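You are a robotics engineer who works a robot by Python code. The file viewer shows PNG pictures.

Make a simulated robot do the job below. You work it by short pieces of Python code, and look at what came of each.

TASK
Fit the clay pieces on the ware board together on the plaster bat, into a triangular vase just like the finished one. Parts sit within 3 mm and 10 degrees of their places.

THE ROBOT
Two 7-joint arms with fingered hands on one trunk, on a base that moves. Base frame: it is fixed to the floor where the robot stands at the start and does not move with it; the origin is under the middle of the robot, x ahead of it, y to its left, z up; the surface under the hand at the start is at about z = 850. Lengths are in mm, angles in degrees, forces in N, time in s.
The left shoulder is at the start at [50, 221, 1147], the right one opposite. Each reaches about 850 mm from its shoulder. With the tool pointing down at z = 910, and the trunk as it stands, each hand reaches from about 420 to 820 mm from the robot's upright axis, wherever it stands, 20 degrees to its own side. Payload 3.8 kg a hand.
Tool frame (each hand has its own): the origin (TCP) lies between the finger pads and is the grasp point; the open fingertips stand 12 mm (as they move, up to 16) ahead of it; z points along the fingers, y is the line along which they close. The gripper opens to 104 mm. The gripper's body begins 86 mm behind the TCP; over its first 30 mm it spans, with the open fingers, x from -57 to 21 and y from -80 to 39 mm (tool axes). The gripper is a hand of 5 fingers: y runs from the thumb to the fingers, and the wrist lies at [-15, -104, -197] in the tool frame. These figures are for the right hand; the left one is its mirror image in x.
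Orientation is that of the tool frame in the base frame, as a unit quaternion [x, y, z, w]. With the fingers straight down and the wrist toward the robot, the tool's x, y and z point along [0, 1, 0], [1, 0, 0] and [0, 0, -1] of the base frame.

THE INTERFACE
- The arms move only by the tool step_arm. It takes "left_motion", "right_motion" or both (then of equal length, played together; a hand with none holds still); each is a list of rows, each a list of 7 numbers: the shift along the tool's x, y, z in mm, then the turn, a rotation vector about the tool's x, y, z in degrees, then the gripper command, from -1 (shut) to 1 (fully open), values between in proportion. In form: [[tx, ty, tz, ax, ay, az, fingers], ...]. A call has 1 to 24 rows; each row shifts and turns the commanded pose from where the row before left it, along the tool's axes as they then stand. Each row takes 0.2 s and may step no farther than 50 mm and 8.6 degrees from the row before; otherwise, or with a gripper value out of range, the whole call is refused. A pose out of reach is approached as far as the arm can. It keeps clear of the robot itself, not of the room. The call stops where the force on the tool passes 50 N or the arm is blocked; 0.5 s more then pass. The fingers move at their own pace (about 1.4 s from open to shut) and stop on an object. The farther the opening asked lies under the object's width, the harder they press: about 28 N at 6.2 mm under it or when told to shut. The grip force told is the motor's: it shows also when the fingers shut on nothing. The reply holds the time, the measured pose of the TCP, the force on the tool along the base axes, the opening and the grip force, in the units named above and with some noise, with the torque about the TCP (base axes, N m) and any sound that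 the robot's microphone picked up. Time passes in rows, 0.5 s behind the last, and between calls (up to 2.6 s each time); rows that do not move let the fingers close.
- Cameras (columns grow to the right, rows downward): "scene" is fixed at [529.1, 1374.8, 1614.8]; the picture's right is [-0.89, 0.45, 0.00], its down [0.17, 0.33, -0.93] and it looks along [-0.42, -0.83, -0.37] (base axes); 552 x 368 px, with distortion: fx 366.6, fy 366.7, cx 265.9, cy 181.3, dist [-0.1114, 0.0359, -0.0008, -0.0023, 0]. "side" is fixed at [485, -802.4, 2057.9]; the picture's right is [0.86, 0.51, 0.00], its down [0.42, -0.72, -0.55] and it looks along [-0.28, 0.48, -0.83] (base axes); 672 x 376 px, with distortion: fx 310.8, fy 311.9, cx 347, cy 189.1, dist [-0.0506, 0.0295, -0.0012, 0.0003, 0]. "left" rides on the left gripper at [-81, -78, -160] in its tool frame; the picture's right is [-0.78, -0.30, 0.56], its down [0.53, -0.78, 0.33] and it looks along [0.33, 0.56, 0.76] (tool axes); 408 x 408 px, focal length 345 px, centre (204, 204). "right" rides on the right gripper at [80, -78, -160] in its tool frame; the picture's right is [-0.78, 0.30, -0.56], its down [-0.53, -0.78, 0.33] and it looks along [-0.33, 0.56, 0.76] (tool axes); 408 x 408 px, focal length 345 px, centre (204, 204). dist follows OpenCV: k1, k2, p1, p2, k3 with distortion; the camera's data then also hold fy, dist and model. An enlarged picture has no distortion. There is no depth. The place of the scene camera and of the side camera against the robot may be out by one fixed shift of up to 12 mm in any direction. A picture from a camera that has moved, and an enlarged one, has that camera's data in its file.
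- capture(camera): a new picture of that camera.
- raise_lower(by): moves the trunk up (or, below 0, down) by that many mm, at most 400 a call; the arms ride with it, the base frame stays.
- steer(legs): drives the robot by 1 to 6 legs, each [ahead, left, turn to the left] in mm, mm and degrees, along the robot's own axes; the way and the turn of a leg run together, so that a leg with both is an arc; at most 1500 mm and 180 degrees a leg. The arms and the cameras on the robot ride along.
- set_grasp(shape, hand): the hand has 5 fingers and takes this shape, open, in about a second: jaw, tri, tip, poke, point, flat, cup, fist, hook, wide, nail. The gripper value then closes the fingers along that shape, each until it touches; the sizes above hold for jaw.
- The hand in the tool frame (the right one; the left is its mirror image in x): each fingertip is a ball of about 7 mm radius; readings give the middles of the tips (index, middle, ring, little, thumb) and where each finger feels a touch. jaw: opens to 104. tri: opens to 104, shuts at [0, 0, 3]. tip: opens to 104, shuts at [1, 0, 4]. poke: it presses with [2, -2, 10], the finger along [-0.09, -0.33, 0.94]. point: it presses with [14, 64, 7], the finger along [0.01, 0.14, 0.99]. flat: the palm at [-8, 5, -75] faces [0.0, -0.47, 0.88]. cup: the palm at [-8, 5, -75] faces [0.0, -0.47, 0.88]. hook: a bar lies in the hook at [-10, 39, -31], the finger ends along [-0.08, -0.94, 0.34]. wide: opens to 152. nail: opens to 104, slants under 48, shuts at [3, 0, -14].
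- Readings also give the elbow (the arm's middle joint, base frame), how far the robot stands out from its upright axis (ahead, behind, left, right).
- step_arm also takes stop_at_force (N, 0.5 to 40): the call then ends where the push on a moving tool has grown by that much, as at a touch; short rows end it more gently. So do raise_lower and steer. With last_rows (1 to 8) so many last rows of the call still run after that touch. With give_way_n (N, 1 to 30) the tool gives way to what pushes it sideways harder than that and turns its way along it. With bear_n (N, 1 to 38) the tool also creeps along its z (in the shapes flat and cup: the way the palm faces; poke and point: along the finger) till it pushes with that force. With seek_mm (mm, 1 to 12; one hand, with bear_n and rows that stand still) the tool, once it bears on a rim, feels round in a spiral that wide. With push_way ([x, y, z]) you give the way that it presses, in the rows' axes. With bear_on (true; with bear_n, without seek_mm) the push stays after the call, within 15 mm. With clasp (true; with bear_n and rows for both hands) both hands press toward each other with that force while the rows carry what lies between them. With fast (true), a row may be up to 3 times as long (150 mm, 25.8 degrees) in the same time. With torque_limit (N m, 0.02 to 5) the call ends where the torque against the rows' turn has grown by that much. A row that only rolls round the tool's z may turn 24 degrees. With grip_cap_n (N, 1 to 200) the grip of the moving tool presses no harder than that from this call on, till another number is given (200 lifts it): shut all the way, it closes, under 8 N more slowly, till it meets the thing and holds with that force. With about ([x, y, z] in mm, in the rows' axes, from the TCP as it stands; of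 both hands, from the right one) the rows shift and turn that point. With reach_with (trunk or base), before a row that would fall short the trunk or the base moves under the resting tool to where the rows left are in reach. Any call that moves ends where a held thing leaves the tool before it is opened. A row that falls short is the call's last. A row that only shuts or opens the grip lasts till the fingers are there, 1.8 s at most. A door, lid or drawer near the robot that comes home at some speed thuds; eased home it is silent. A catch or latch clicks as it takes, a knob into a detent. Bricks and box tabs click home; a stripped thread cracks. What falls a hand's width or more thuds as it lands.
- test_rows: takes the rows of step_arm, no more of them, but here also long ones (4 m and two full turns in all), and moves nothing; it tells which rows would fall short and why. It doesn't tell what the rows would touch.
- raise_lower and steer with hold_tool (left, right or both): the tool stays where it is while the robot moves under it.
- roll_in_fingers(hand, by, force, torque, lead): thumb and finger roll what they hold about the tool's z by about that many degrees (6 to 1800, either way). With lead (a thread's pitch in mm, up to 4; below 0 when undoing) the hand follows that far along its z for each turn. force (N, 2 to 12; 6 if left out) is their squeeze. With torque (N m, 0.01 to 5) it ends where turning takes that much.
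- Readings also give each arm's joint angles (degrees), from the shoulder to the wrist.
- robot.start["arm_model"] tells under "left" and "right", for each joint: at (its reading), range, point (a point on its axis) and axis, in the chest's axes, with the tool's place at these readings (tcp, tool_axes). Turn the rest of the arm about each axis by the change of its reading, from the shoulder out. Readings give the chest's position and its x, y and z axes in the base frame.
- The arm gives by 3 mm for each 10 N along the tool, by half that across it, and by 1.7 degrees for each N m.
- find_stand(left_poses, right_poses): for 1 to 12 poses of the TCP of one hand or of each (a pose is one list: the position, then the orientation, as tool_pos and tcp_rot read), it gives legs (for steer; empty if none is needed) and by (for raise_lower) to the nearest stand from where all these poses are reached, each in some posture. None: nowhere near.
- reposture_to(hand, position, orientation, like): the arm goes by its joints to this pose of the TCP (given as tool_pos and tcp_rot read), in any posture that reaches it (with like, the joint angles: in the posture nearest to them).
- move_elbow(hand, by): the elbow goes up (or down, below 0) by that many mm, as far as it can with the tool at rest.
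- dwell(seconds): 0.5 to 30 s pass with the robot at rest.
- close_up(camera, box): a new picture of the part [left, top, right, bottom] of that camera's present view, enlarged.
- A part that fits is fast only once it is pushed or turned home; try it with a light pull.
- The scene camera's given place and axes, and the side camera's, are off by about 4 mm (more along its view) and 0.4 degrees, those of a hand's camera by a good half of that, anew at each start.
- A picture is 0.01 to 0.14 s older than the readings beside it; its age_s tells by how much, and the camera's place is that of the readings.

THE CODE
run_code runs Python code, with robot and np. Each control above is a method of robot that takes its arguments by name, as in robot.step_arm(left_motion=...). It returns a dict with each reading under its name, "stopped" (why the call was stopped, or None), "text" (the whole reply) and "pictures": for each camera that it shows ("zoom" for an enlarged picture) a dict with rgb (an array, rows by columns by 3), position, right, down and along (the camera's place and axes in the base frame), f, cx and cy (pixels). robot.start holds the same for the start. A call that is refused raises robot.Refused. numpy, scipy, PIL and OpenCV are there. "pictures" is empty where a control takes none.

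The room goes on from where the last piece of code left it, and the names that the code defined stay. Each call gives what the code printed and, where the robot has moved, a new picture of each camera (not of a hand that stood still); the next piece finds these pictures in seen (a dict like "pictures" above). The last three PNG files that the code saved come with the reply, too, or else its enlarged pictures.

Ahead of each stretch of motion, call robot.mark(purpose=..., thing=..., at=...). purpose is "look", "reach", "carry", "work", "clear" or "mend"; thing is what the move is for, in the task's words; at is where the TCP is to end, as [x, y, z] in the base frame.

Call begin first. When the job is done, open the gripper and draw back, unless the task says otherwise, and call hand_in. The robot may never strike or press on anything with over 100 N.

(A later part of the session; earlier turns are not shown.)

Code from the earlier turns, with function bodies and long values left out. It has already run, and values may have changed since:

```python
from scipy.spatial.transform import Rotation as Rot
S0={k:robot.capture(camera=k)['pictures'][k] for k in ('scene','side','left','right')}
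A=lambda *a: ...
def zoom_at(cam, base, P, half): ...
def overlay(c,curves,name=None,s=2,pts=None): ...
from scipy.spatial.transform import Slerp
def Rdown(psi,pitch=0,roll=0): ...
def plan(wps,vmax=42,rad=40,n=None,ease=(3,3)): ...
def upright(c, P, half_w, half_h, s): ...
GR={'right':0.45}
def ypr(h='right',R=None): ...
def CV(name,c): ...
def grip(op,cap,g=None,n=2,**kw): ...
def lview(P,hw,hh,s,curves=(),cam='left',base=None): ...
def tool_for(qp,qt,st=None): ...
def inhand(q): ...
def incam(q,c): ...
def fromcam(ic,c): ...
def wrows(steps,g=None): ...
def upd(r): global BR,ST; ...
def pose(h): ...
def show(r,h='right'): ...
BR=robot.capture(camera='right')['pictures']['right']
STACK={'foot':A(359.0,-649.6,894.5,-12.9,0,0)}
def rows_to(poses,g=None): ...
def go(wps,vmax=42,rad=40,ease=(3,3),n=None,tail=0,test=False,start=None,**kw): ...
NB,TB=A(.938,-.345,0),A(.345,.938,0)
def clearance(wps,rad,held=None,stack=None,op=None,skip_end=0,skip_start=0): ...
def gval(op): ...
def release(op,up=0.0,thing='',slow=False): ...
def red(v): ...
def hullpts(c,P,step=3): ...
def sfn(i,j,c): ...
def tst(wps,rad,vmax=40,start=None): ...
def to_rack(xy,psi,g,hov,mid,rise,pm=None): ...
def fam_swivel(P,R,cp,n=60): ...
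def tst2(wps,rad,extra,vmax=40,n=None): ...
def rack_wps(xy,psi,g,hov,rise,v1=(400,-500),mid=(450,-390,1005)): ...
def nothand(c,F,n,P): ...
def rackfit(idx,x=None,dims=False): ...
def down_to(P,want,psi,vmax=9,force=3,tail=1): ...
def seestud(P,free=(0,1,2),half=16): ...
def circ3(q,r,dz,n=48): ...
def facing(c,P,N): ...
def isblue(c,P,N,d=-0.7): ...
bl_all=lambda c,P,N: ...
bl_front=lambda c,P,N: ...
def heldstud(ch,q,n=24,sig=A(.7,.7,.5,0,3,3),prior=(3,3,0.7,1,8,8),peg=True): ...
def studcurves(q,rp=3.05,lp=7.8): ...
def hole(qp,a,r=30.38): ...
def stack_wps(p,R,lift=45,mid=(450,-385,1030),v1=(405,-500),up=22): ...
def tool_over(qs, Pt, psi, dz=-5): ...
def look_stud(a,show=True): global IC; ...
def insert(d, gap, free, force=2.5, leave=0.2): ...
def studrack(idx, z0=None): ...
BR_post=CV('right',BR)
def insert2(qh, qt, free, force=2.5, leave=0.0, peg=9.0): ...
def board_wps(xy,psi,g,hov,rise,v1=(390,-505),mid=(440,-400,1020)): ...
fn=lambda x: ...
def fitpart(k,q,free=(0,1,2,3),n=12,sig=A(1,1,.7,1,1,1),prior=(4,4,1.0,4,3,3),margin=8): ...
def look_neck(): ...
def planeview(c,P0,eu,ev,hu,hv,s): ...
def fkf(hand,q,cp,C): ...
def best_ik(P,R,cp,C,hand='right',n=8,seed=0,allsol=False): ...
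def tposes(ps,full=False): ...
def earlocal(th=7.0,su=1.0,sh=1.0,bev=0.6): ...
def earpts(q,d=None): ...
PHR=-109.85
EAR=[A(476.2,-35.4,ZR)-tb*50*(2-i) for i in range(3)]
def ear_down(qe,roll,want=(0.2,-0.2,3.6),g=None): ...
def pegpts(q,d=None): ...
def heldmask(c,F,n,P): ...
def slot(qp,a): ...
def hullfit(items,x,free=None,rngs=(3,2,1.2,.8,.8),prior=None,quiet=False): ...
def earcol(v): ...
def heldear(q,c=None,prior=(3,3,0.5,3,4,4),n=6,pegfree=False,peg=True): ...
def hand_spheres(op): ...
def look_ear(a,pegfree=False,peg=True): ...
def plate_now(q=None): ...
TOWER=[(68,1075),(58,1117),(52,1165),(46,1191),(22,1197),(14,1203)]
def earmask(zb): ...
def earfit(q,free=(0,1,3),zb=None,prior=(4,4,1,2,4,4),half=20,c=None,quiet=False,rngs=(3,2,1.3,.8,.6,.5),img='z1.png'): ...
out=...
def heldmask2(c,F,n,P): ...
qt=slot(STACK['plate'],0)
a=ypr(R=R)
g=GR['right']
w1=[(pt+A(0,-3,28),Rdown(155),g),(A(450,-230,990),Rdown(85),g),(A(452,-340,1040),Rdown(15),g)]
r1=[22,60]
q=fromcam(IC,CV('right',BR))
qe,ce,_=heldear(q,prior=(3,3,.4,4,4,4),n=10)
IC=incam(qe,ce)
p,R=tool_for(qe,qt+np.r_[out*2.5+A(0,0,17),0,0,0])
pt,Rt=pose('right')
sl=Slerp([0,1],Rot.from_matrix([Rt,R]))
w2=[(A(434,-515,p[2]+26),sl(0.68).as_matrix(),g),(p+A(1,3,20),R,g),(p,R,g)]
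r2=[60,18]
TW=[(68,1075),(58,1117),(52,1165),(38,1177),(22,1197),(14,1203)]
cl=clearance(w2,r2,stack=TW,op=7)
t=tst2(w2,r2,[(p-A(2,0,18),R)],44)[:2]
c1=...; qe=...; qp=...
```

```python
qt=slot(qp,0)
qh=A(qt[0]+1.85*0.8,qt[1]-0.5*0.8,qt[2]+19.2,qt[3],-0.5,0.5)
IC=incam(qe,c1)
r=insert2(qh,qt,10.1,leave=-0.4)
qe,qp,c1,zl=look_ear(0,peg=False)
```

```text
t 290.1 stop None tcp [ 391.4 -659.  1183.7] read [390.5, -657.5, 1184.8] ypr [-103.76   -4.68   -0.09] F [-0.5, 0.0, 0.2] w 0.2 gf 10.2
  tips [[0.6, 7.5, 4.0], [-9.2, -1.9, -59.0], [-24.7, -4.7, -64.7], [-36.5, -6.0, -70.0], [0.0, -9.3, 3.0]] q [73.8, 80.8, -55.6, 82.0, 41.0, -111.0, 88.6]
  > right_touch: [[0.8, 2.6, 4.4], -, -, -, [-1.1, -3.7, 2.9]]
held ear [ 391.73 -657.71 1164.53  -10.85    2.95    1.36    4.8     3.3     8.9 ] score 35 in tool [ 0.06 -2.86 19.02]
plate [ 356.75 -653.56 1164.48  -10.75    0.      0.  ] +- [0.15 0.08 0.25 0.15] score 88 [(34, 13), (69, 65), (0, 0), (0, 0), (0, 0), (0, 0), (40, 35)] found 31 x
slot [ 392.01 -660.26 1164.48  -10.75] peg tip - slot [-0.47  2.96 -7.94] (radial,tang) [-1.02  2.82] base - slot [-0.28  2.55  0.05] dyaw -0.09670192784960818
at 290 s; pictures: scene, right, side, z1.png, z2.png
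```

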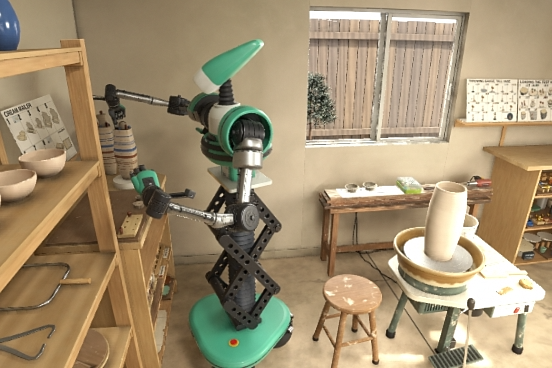

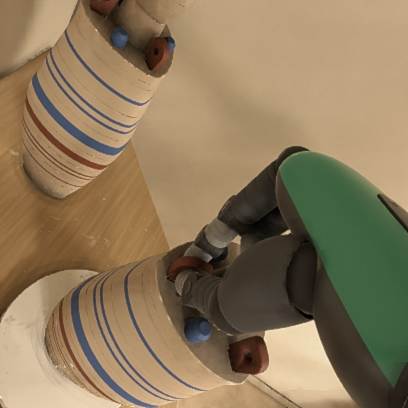

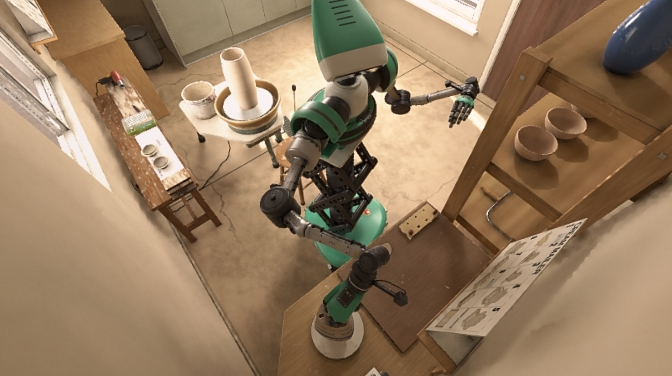

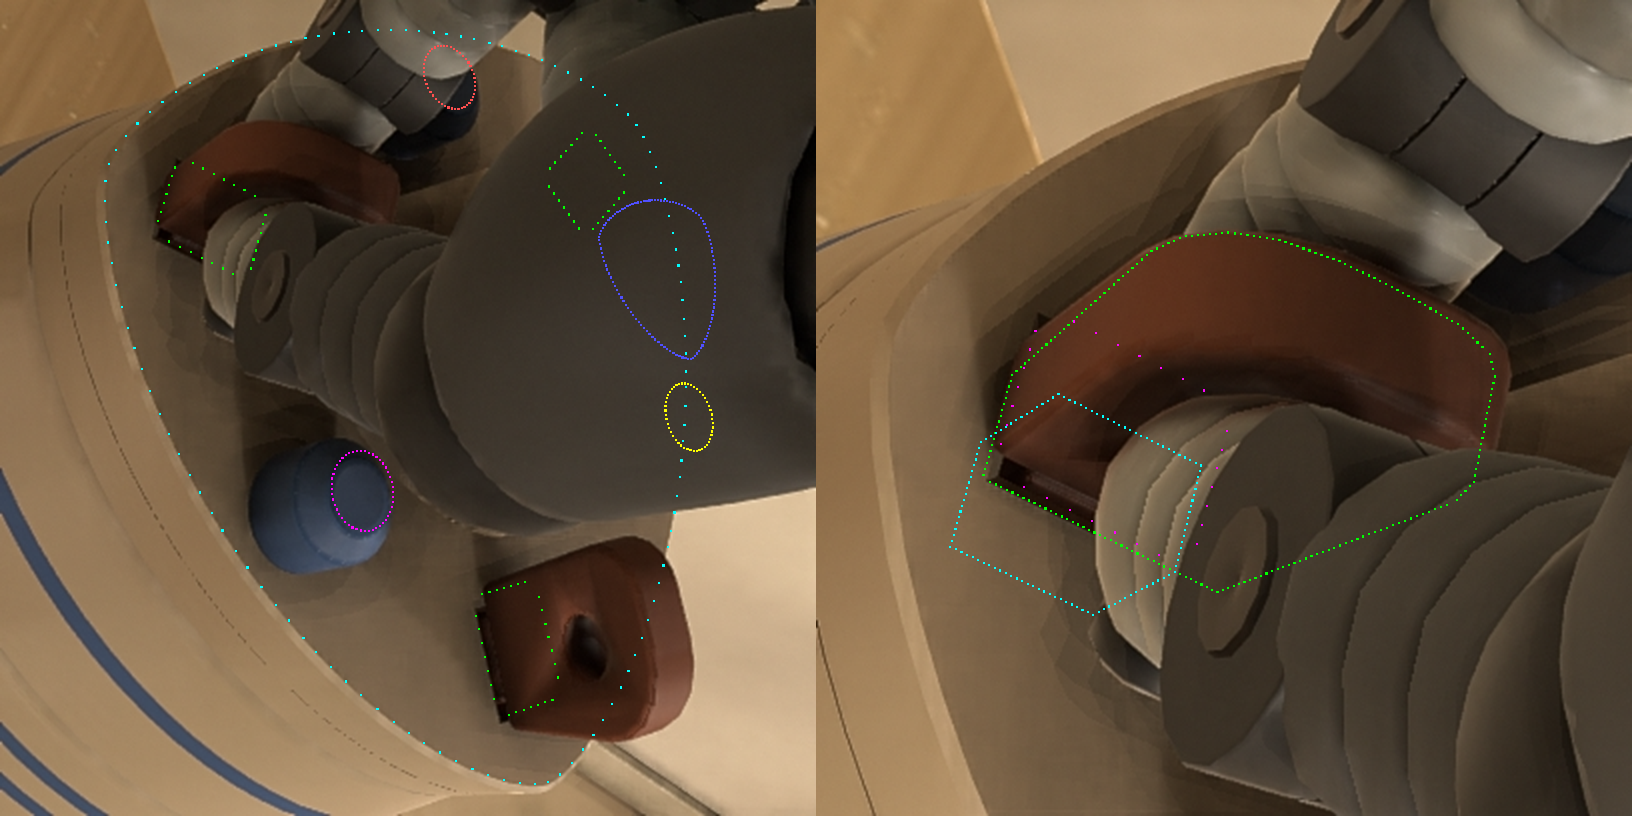

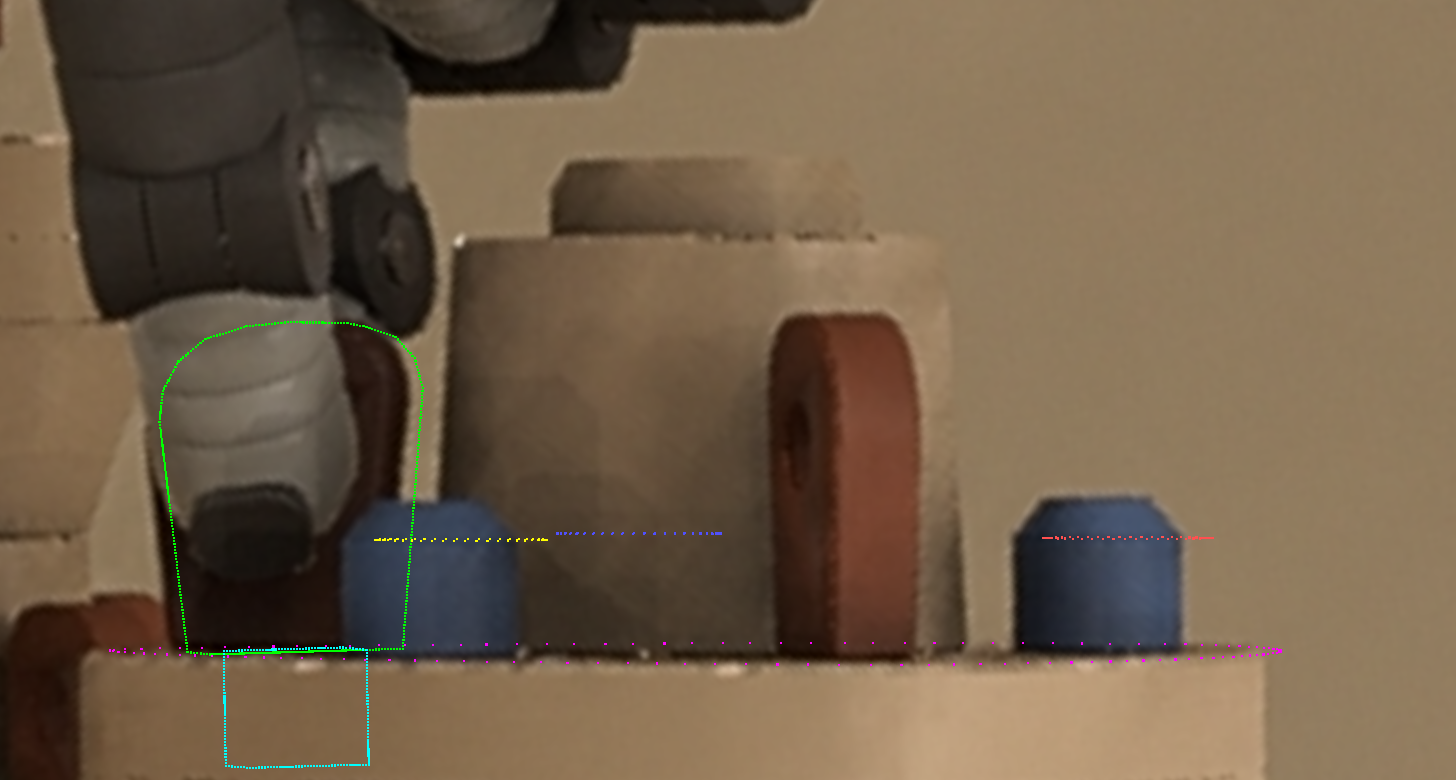

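```python
r=release(19,0,'red ear')
zm=CV('right',zoom_at('right',BR,A(455,-885,1150),55)); overlay(zm,[],'z1.png',s=2)
lview(STACK['plate'][:3]+A(0,0,20),56,30,13).save('z2.png')
pt,Rt=pose('right'); g=gval(26); Rg=Rdown(-19.4,0,10); hov=EAR[2]+A(-0.5,-0.5,46); sl=Slerp([0,1],Rot.from_matrix([Rt,Rg]))
wps=[(pt+A(1,0,38),Rt,GR['right']),(A(428,-515,1218),sl(0.35).as_matrix(),g),(A(460,-400,1030),sl(0.75).as_matrix(),g),(hov+A(-2,-8,34),Rg,g),(hov,Rg,g)]; rad=[14,50,100,24]
print(clearance(wps,rad,stack=TW,op=24),tst2(wps,rad,[(EAR[2]+A(0,0,18),Rg)],44)[:2])
# the post as seen from the last stud
tt=np.linspace(860,1060,30); overlay(BR_post,[np.array([NB[0]*0+n*A(*NB[:2],0)+172*A(*TB[:2],0)+A(0,0,z) for z in tt]) for n in(462,525)],'z3.png',s=2)
```

```text
t 291.6 stop None tcp [ 390.6 -657.3 1182.8] read [392.1, -657.3, 1182.9] ypr [-103.78   -4.58   -0.24] F [-0.03, 0.2, 0.41] w 18.6 gf 0.2
  tips [[0.1, 17.1, 4.3], [-9.1, -4.0, -49.8], [-24.6, -7.6, -56.9], [-36.5, -8.6, -62.7], [-0.8, -17.9, 3.1]] q [73.8, 80.8, -55.6, 81.9, 41.0, -111.0, 88.6]
{'shelf': 60, 'post': 31, 'rail': 45, 'model': 128, 'stack': -9} (21, 'every row is in reach')
at 292 s; pictures: scene, right, side, z1.png, z2.png, z3.png
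```

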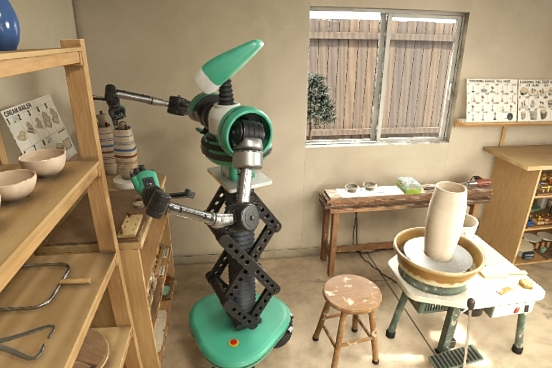

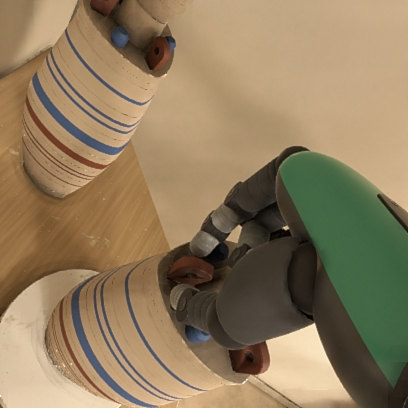

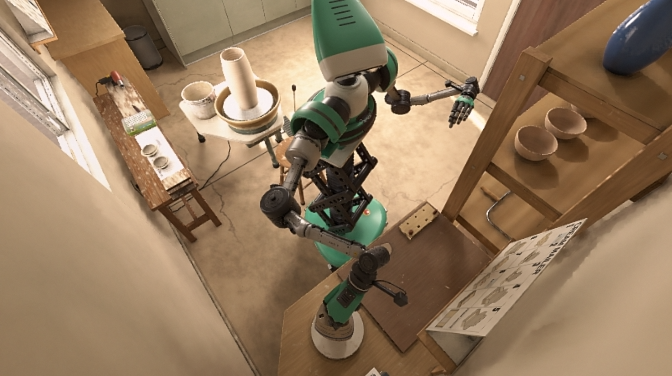

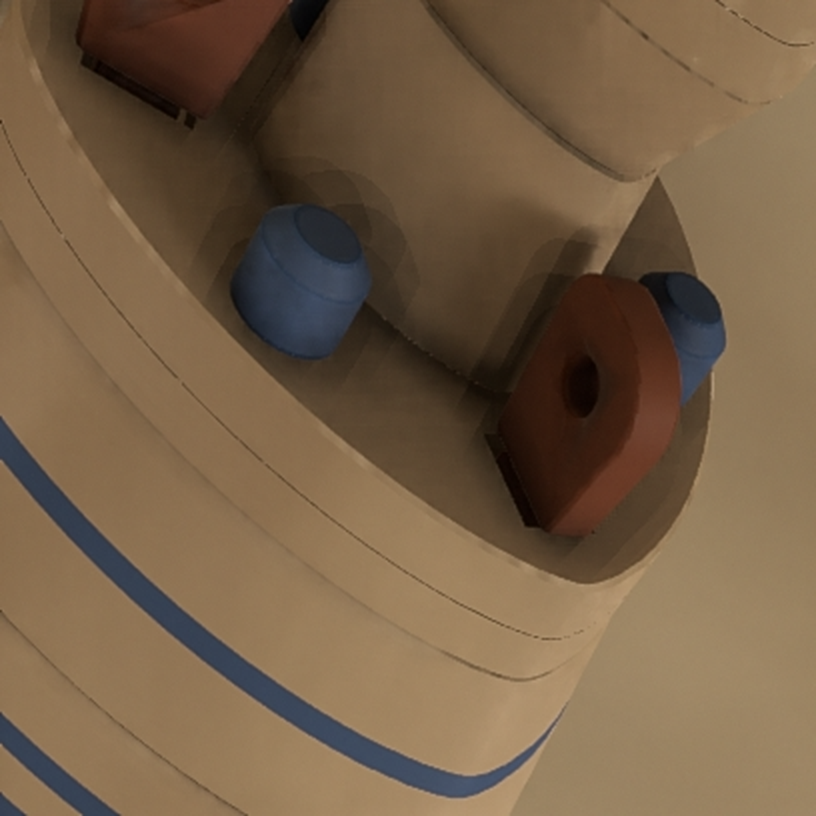

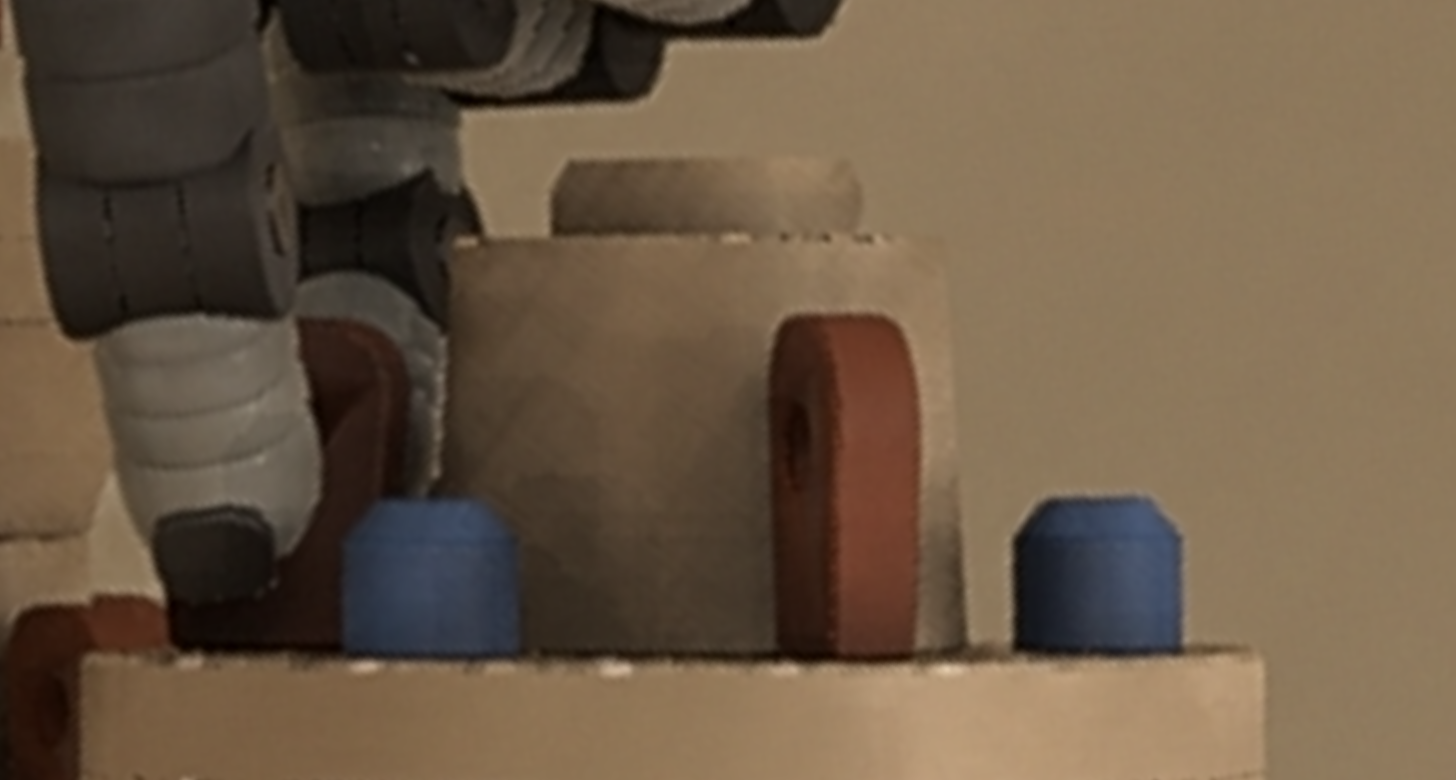

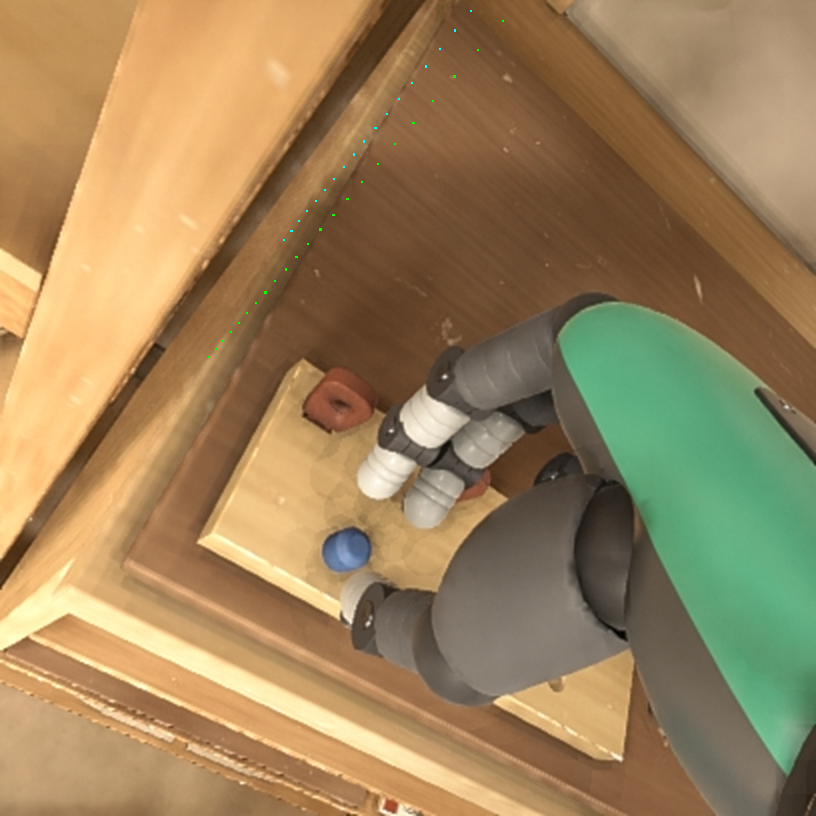

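```python
robot.mark(purpose='reach',thing='red ear',at=(EAR[2]+A(0,0,19)).tolist())
r=go(wps,vmax=43,rad=rad,tail=2)
qe,ce=earfit(np.r_[EAR[2][:2],875.5,PHR,0,0],rngs=(4,3,2,1.3,.8,.6,.5))
```

```text
t 296.8 stop None tcp [476.  -36.5 918.4] read [475.7, -36.4, 918.6] ypr [-19.52  -0.12   9.66] F [0.26, -0.29, -0.09] w 24.3 gf 0.1
  tips [[-0.4, 20.1, 4.4], [-9.4, -4.5, -47.0], [-24.8, -7.5, -54.1], [-35.7, -8.0, -61.8], [0.7, -20.8, 2.9]] q [57.7, 32.0, -82.5, 105.7, 21.8, -81.4, 99.3]
fit [ 475.6   -34.71  875.5  -110.1     0.      0.  ] +- [0.07 0.08 0.84] [(165, 165)]
ear [ 475.6   -34.71  875.5  -110.1     0.      0.  ] in tool [-5.71 -1.05 42.58] hole in tool [-3.39 -1.02 27.76]
at 297 s; pictures: scene, right, side, z1.png
```

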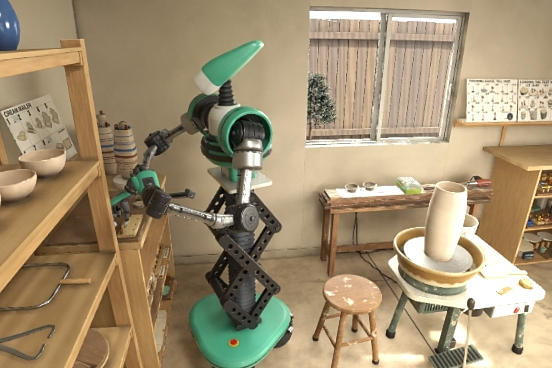

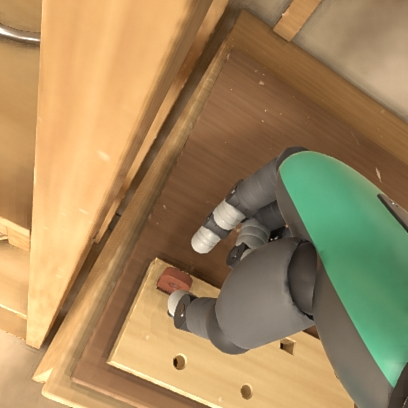

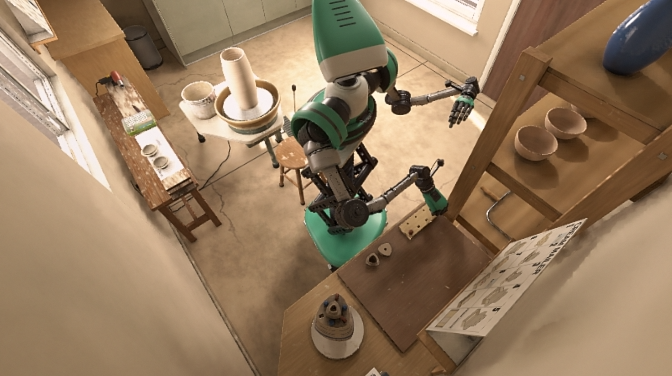

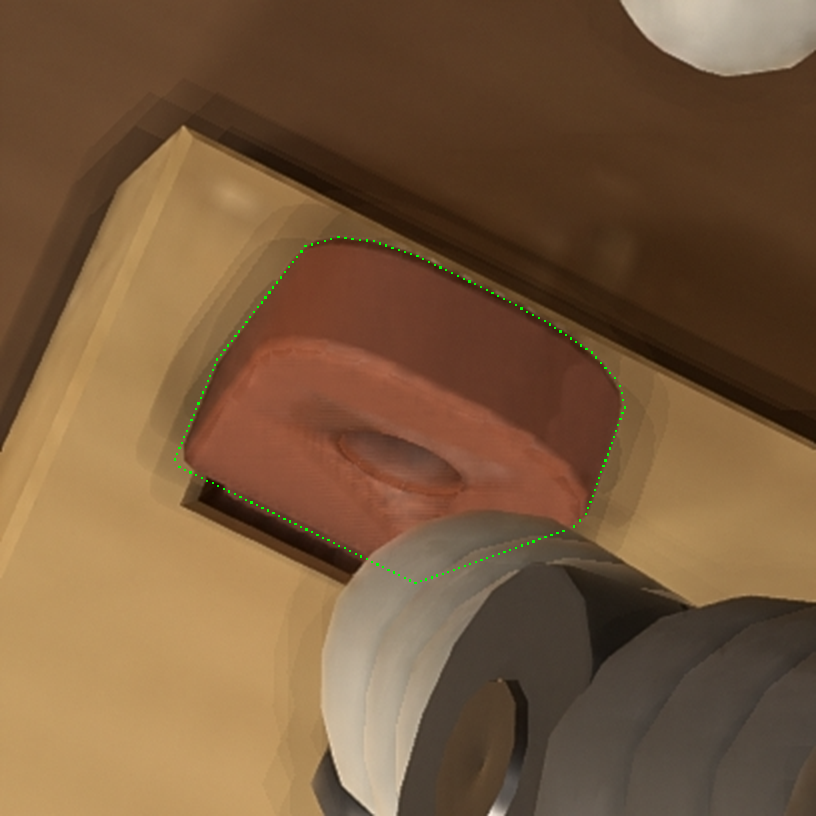

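```python
qe[3]=-109.6
r=ear_down(qe,10,want=(0.2,-0.8,3.2),g=gval(20))
qe,ce=earfit(qe,free=(0,1,3)); h=inhand(np.r_[qe[:3]+A(0,0,15),qe[3:]])[0]
if abs(h[0])<2 and abs(h[1]+0.9)<1.8 and abs(h[2]-3.3)<2:
    IC=incam(qe,ce); r=grip(0,10,g=-1,n=1)
    if r['right_finger_force']>7:
        robot.mark(purpose='carry',thing='red ear',at=[334,-680,1184])
        r=upd(robot.step_arm(right_motion=wrows([(0,0,2),(0,0,4),(0,0,6),(0,0,7),(0,0,5)]))); show(r)
        q=fromcam(IC,CV('right',BR)); qe,ce,_=heldear(q,prior=(3,3,.5,4,5,5),n=12); IC=incam(qe,ce)
        overlay(ce,[hullpts(ce,earpts(qe)),hullpts(ce,pegpts(qe))],'z1.png',s=2)
        zc=CV('scene',zoom_at('scene',S0['scene'],qe[:3]+A(0,0,8),26)); u=upright(zc,qe[:3]+A(0,0,8),25,25,14); overlay(u,[hullpts(u,earpts(qe)),hullpts(u,pegpts(qe))],'z2.png',s=1)
```

```text
t 298.4 stop None tcp [477.2 -35.7 894.3] read [476.7, -36.1, 896.6] ypr [-19.57  -0.17  10.14] F [0.4, -0.2, -0.2] w 20.0 gf 0.0
  tips [[0.2, 17.8, 4.0], [-9.4, -4.5, -47.0], [-24.8, -7.5, -54.1], [-35.7, -8.0, -61.8], [-0.2, -18.5, 3.3]] q [55.6, 31.4, -83.4, 103.1, 19.2, -78.4, 100.2]
fit [ 475.92  -34.82  875.5  -110.55    0.      0.  ] +- [0.07 0.08 0.85] [(203, 201)]
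ear [ 475.92  -34.82  875.5  -110.55    0.      0.  ] in tool [-2.9  -1.51 18.54] hole in tool [-0.45 -1.47  3.74]
t 299.9 stop None tcp [477.  -35.8 894.1] read [476.6, -36.2, 896.3] ypr [-19.58  -0.17  10.13] F [-0.09, -0.14, 0.21] w 4.0 gf 10.0
  tips [[1.7, 8.5, 3.8], [-9.5, -3.6, -52.3], [-24.9, -7.5, -60.5], [-36.3, -6.9, -66.1], [0.3, -9.3, 3.3]] q [55.5, 31.4, -83.4, 103.1, 19.2, -78.4, 100.2]
  > right_touch: [[3.0, 3.4, 2.7], -, -, -, [1.2, -2.9, 3.2]]
t 301.3 stop None tcp [478.  -36.2 919. ] read [478.6, -35.1, 920.5] ypr [-19.57  -0.19  10.16] F [-0.3, -0.2, -0.1] w 3.5 gf 9.9
  tips [[1.0, 8.1, 4.6], [-8.0, -2.3, -58.1], [-25.2, -4.9, -65.1], [-36.6, -6.5, -69.1], [0.3, -9.3, 3.3]] q [58.2, 32.2, -82.9, 105.7, 21.9, -80.7, 99.8]
  > right_touch: [[0.9, 4.0, 3.7], -, -, -, [0.1, -3.0, 3.6]]
held ear [ 477.73  -36.27  900.23 -106.98    1.17    4.81    4.8     3.3     8.9 ] score 64 in tool [-3.5  -0.31 18.42]
at 301 s; pictures: scene, right, side, z1.png, z2.png
```

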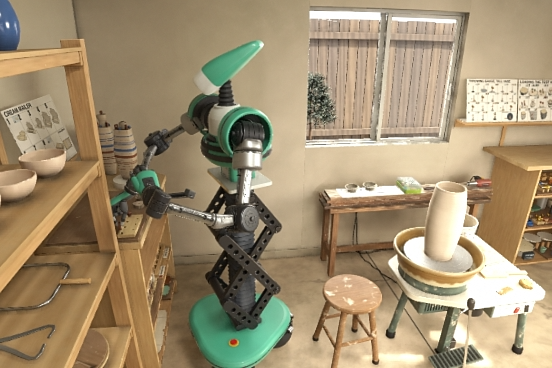

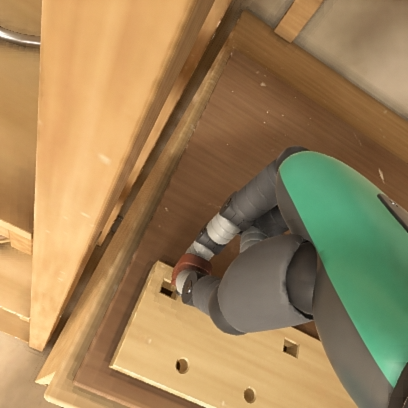

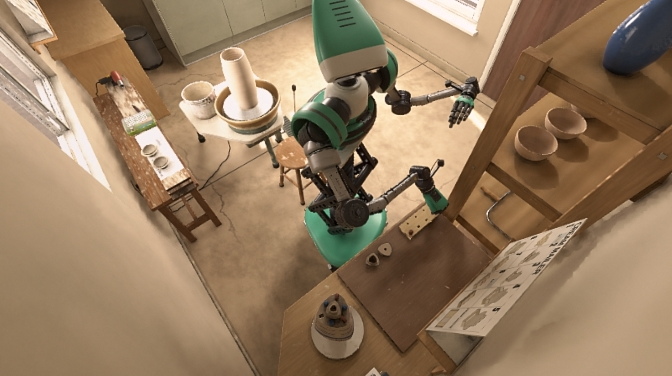

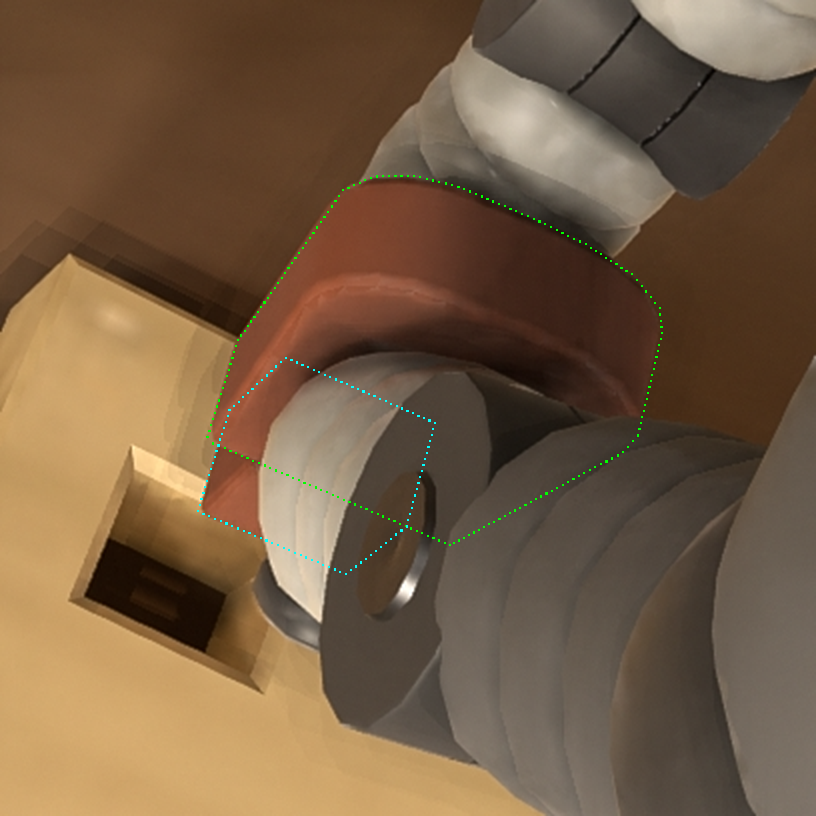

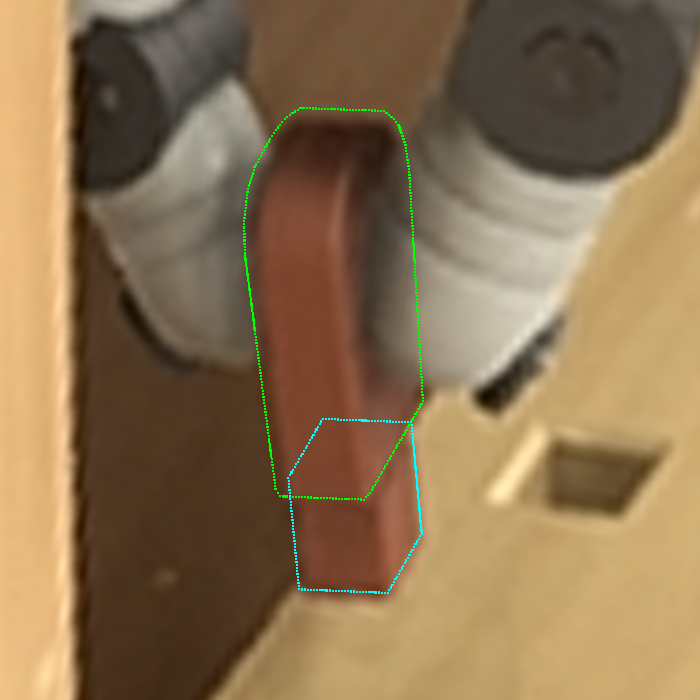

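```python
qe[3:6]=(-107.5,1.0,4.2); IC=incam(qe,ce)
qt=slot(STACK['plate'],240); out=A(np.cos(np.radians(qt[3])),np.sin(np.radians(qt[3])),0)
p,R=tool_for(qe,qt+np.r_[out*2.5+A(0,0,18),0,0,0]); print(p,ypr(R=R))
pt,Rt=pose('right'); g=GR['right']; sl=Slerp([0,1],Rot.from_matrix([Rt,R]))
wps=[(pt+A(-4,-10,30),Rt,g),(A(440,-370,1050),sl(0.4).as_matrix(),g),(A(345,-505,p[2]+36),sl(0.8).as_matrix(),g),(p+A(-4,0,34),R,g),(p,R,g)]; rad=[25,100,50,22]
cl=clearance(wps,rad,stack=TW,op=7); t=tst2(wps,rad,[(p-A(0,0,18),R)],43)[:2]; print(cl,t)
pp,RR=pose('right'); rows,Pp,_=plan([(pp,RR,g)]+wps,43,rad); print(Pp.round()[-9:])
if min(cl.values())>3 and t[1].startswith('every'):
    r=go(wps,vmax=43,rad=rad,tail=2)
    qe,qp,c1,zl=look_ear(240)
```

```text
[ 332.1  -680.82 1201.41] [-42.09  -4.51  10.61]
{'shelf': 171, 'post': 31, 'rail': 48, 'model': 127, 'stack': 10} (22, 'every row is in reach')
[[ 376. -461. 1177.]
 [ 360. -484. 1208.]
 [ 347. -517. 1230.]
 [ 340. -557. 1237.]
 [ 336. -599. 1236.]
 [ 332. -640. 1236.]
 [ 329. -675. 1230.]
 [ 331. -681. 1210.]
 [ 332. -681. 1201.]]
t 306.2 stop None tcp [ 331.1 -681.6 1201.6] read [331.9, -682.1, 1202.7] ypr [-42.1   -4.52  10.61] F [0.29, 0.15, -0.26] w 3.5 gf 10.0
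  tips [[1.0, 8.1, 4.6], [-8.0, -2.3, -58.1], [-25.2, -4.9, -65.1], [-36.6, -6.5, -69.1], [0.3, -9.3, 3.3]] q [74.6, 116.6, -64.8, 92.9, 91.3, -57.1, 25.8]
  > right_touch: [[0.5, 3.8, 2.9], -, -, -, [0.8, -3.3, 3.2]]
held ear [ 332.3  -682.72 1182.84 -129.66   -0.54   -0.05    4.8     3.3     8.9 ] score 137 in tool [-3.53  0.15 18.54]
plate [ 356.68 -652.09 1163.43  -10.38    0.      0.  ] +- [0.06 0.06 0.19 0.1 ] score 219 [(38, 23), (88, 73), (0, 0), (0, 0), (0, 0), (120, 120), (31, 31)] found 28 x
slot [ 333.43 -679.43 1163.43  229.62] peg tip - slot [-1.13 -3.37 11.41] (radial,tang) [3.3  1.32] base - slot [-1.14 -3.29 19.41] dyaw 0.7180063388589133
at 306 s; pictures: scene, right, side, z1.png, z2.png
```

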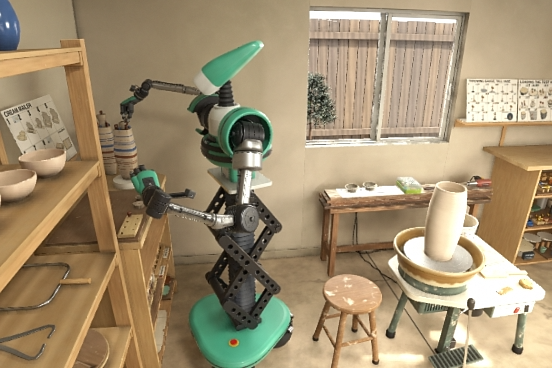

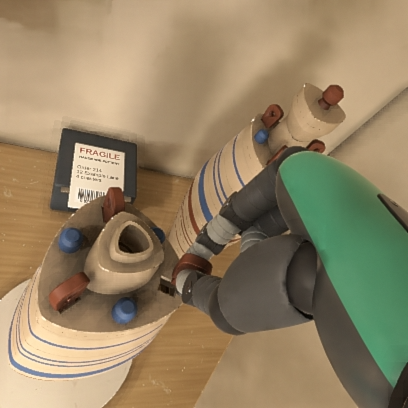

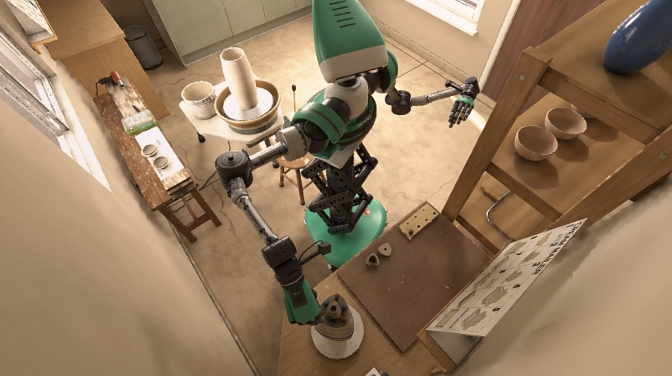

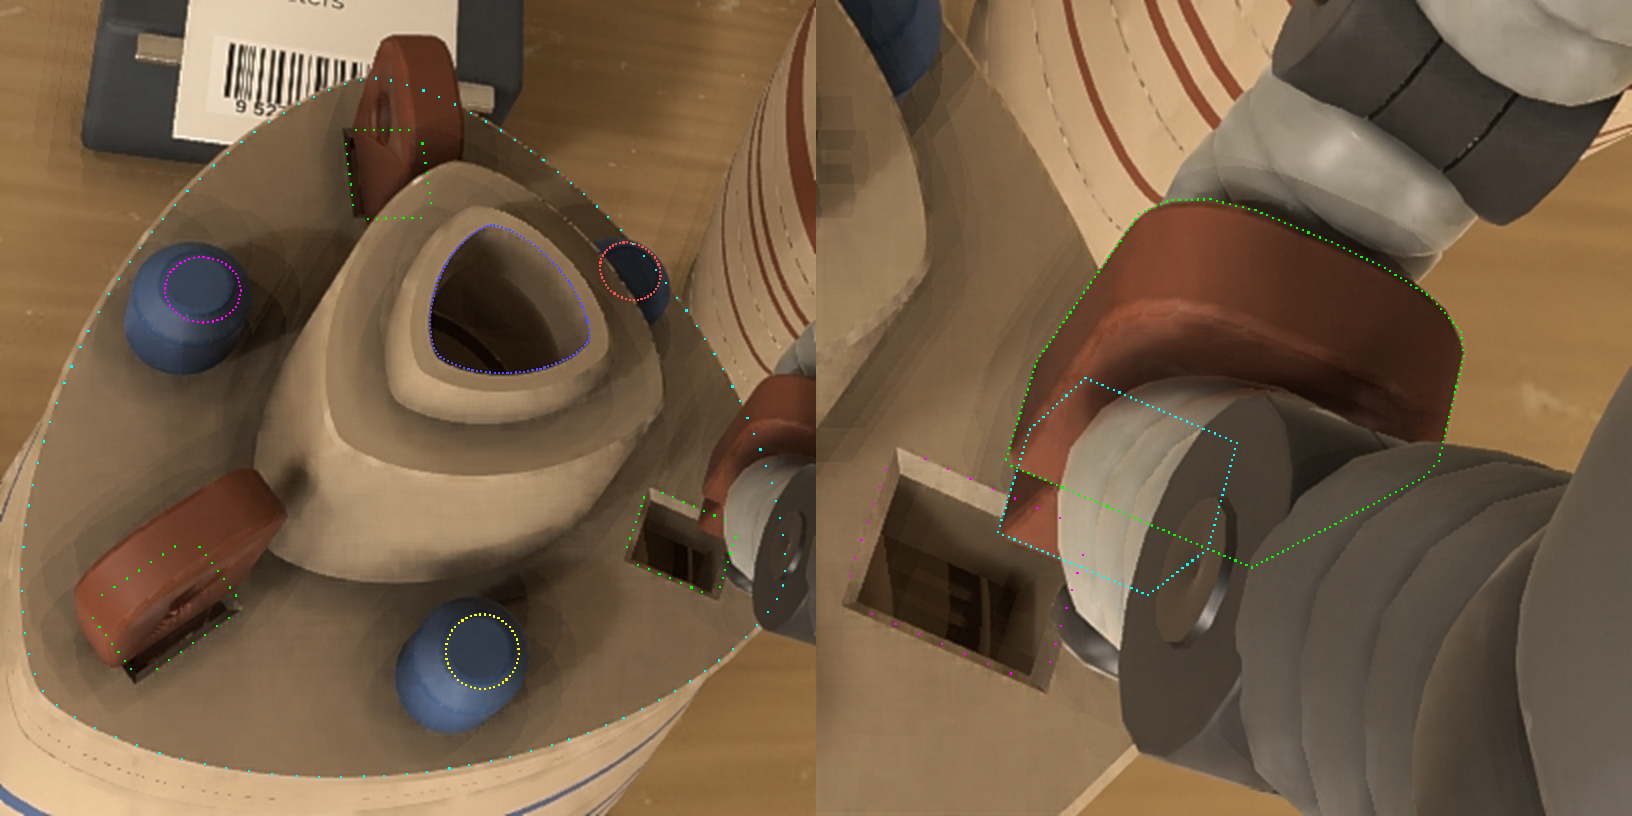

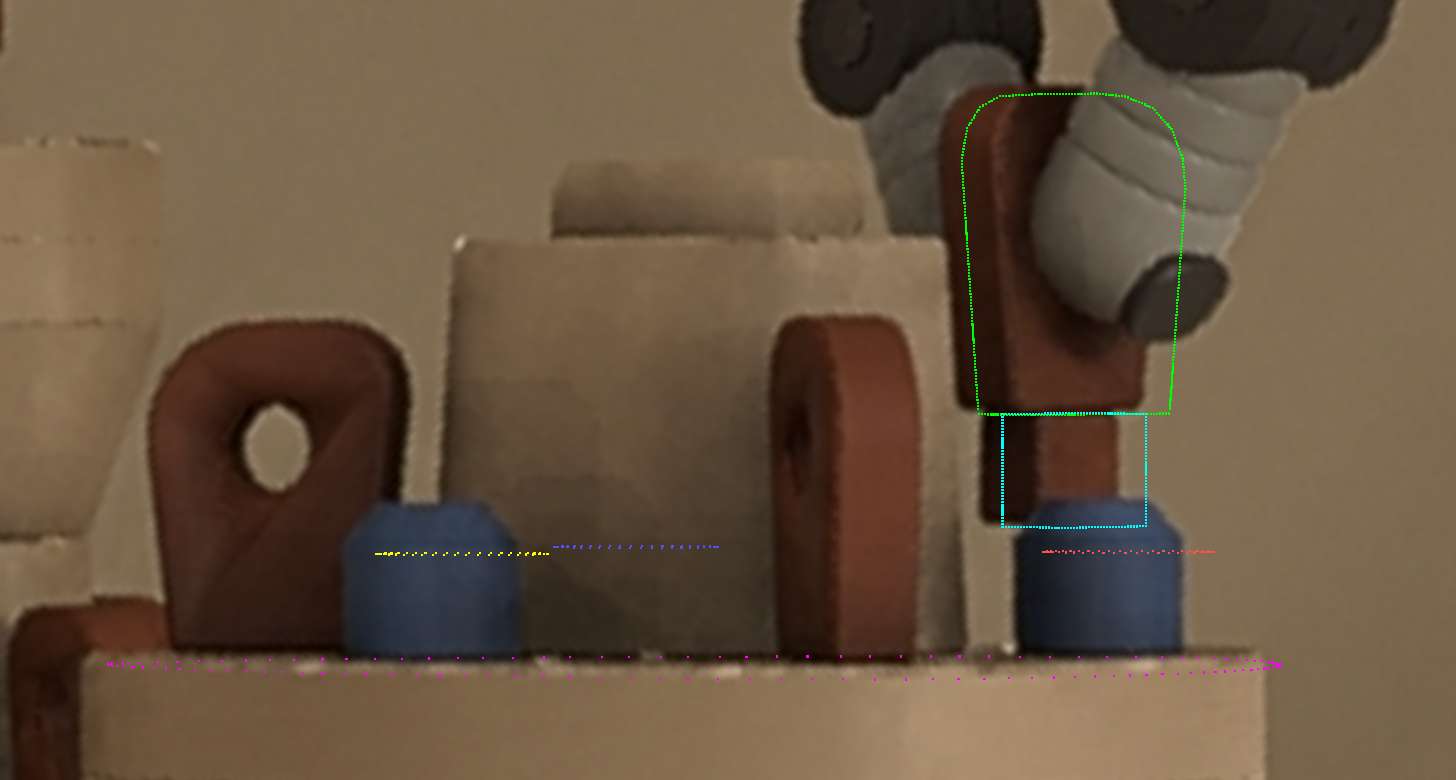

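```python
qt=slot(qp,240); IC=incam(qe,c1)
qh=A(qt[0]-1.25*0.85,qt[1]-3.55*0.85,qt[2]+19.0,qt[3]+0.3,-0.3,0)
ps=[]
for k,dz in[(0.45,2.0),(0.85,5.0),(1,7.2),(1,8.0),(1,8.0)]:
    q=qh+(qt-qh)*k; q[2]=qh[2]-dz; ps.append(tool_for(qh,q))
r=upd(robot.step_arm(right_motion=rows_to(ps),stop_at_force=2.5)); show(r)
qe,qp,c1,zl=look_ear(240)
```

```text
t 307.6 stop None tcp [ 335.  -678.7 1191.4] read [334.6, -678.6, 1192.4] ypr [-42.03  -4.51  10.62] F [-0.4, 0.3, 0.1] w 3.5 gf 10.3
  tips [[1.0, 8.1, 4.6], [-8.0, -2.3, -58.1], [-25.2, -4.9, -65.1], [-36.6, -6.5, -69.1], [0.3, -9.3, 3.3]] q [74.3, 117.0, -66.2, 94.1, 90.8, -55.6, 26.9]
  > right_touch: [[1.4, 3.9, 2.9], -, -, -, [1.2, -3.7, 3.1]]
held ear [ 336.86 -679.48 1172.54 -130.6     1.18   -1.61    4.8     3.3     8.9 ] score 79 in tool [-2.85  0.38 18.77]
plate [ 358.37 -652.78 1162.3   -10.32    0.      0.  ] +- [0.06 0.06 0.18 0.1 ] score 216 [(34, 25), (88, 75), (0, 0), (0, 0), (0, 0), (117, 117), (33, 31)] found 32 x
slot [ 335.15 -680.14 1162.3   229.68] peg tip - slot [1.94 0.83 2.24] (radial,tang) [-1.88  0.94] base - slot [ 1.71  0.66 10.24] dyaw -0.2777794163400813
at 308 s; pictures: scene, right, side, z1.png, z2.png
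```

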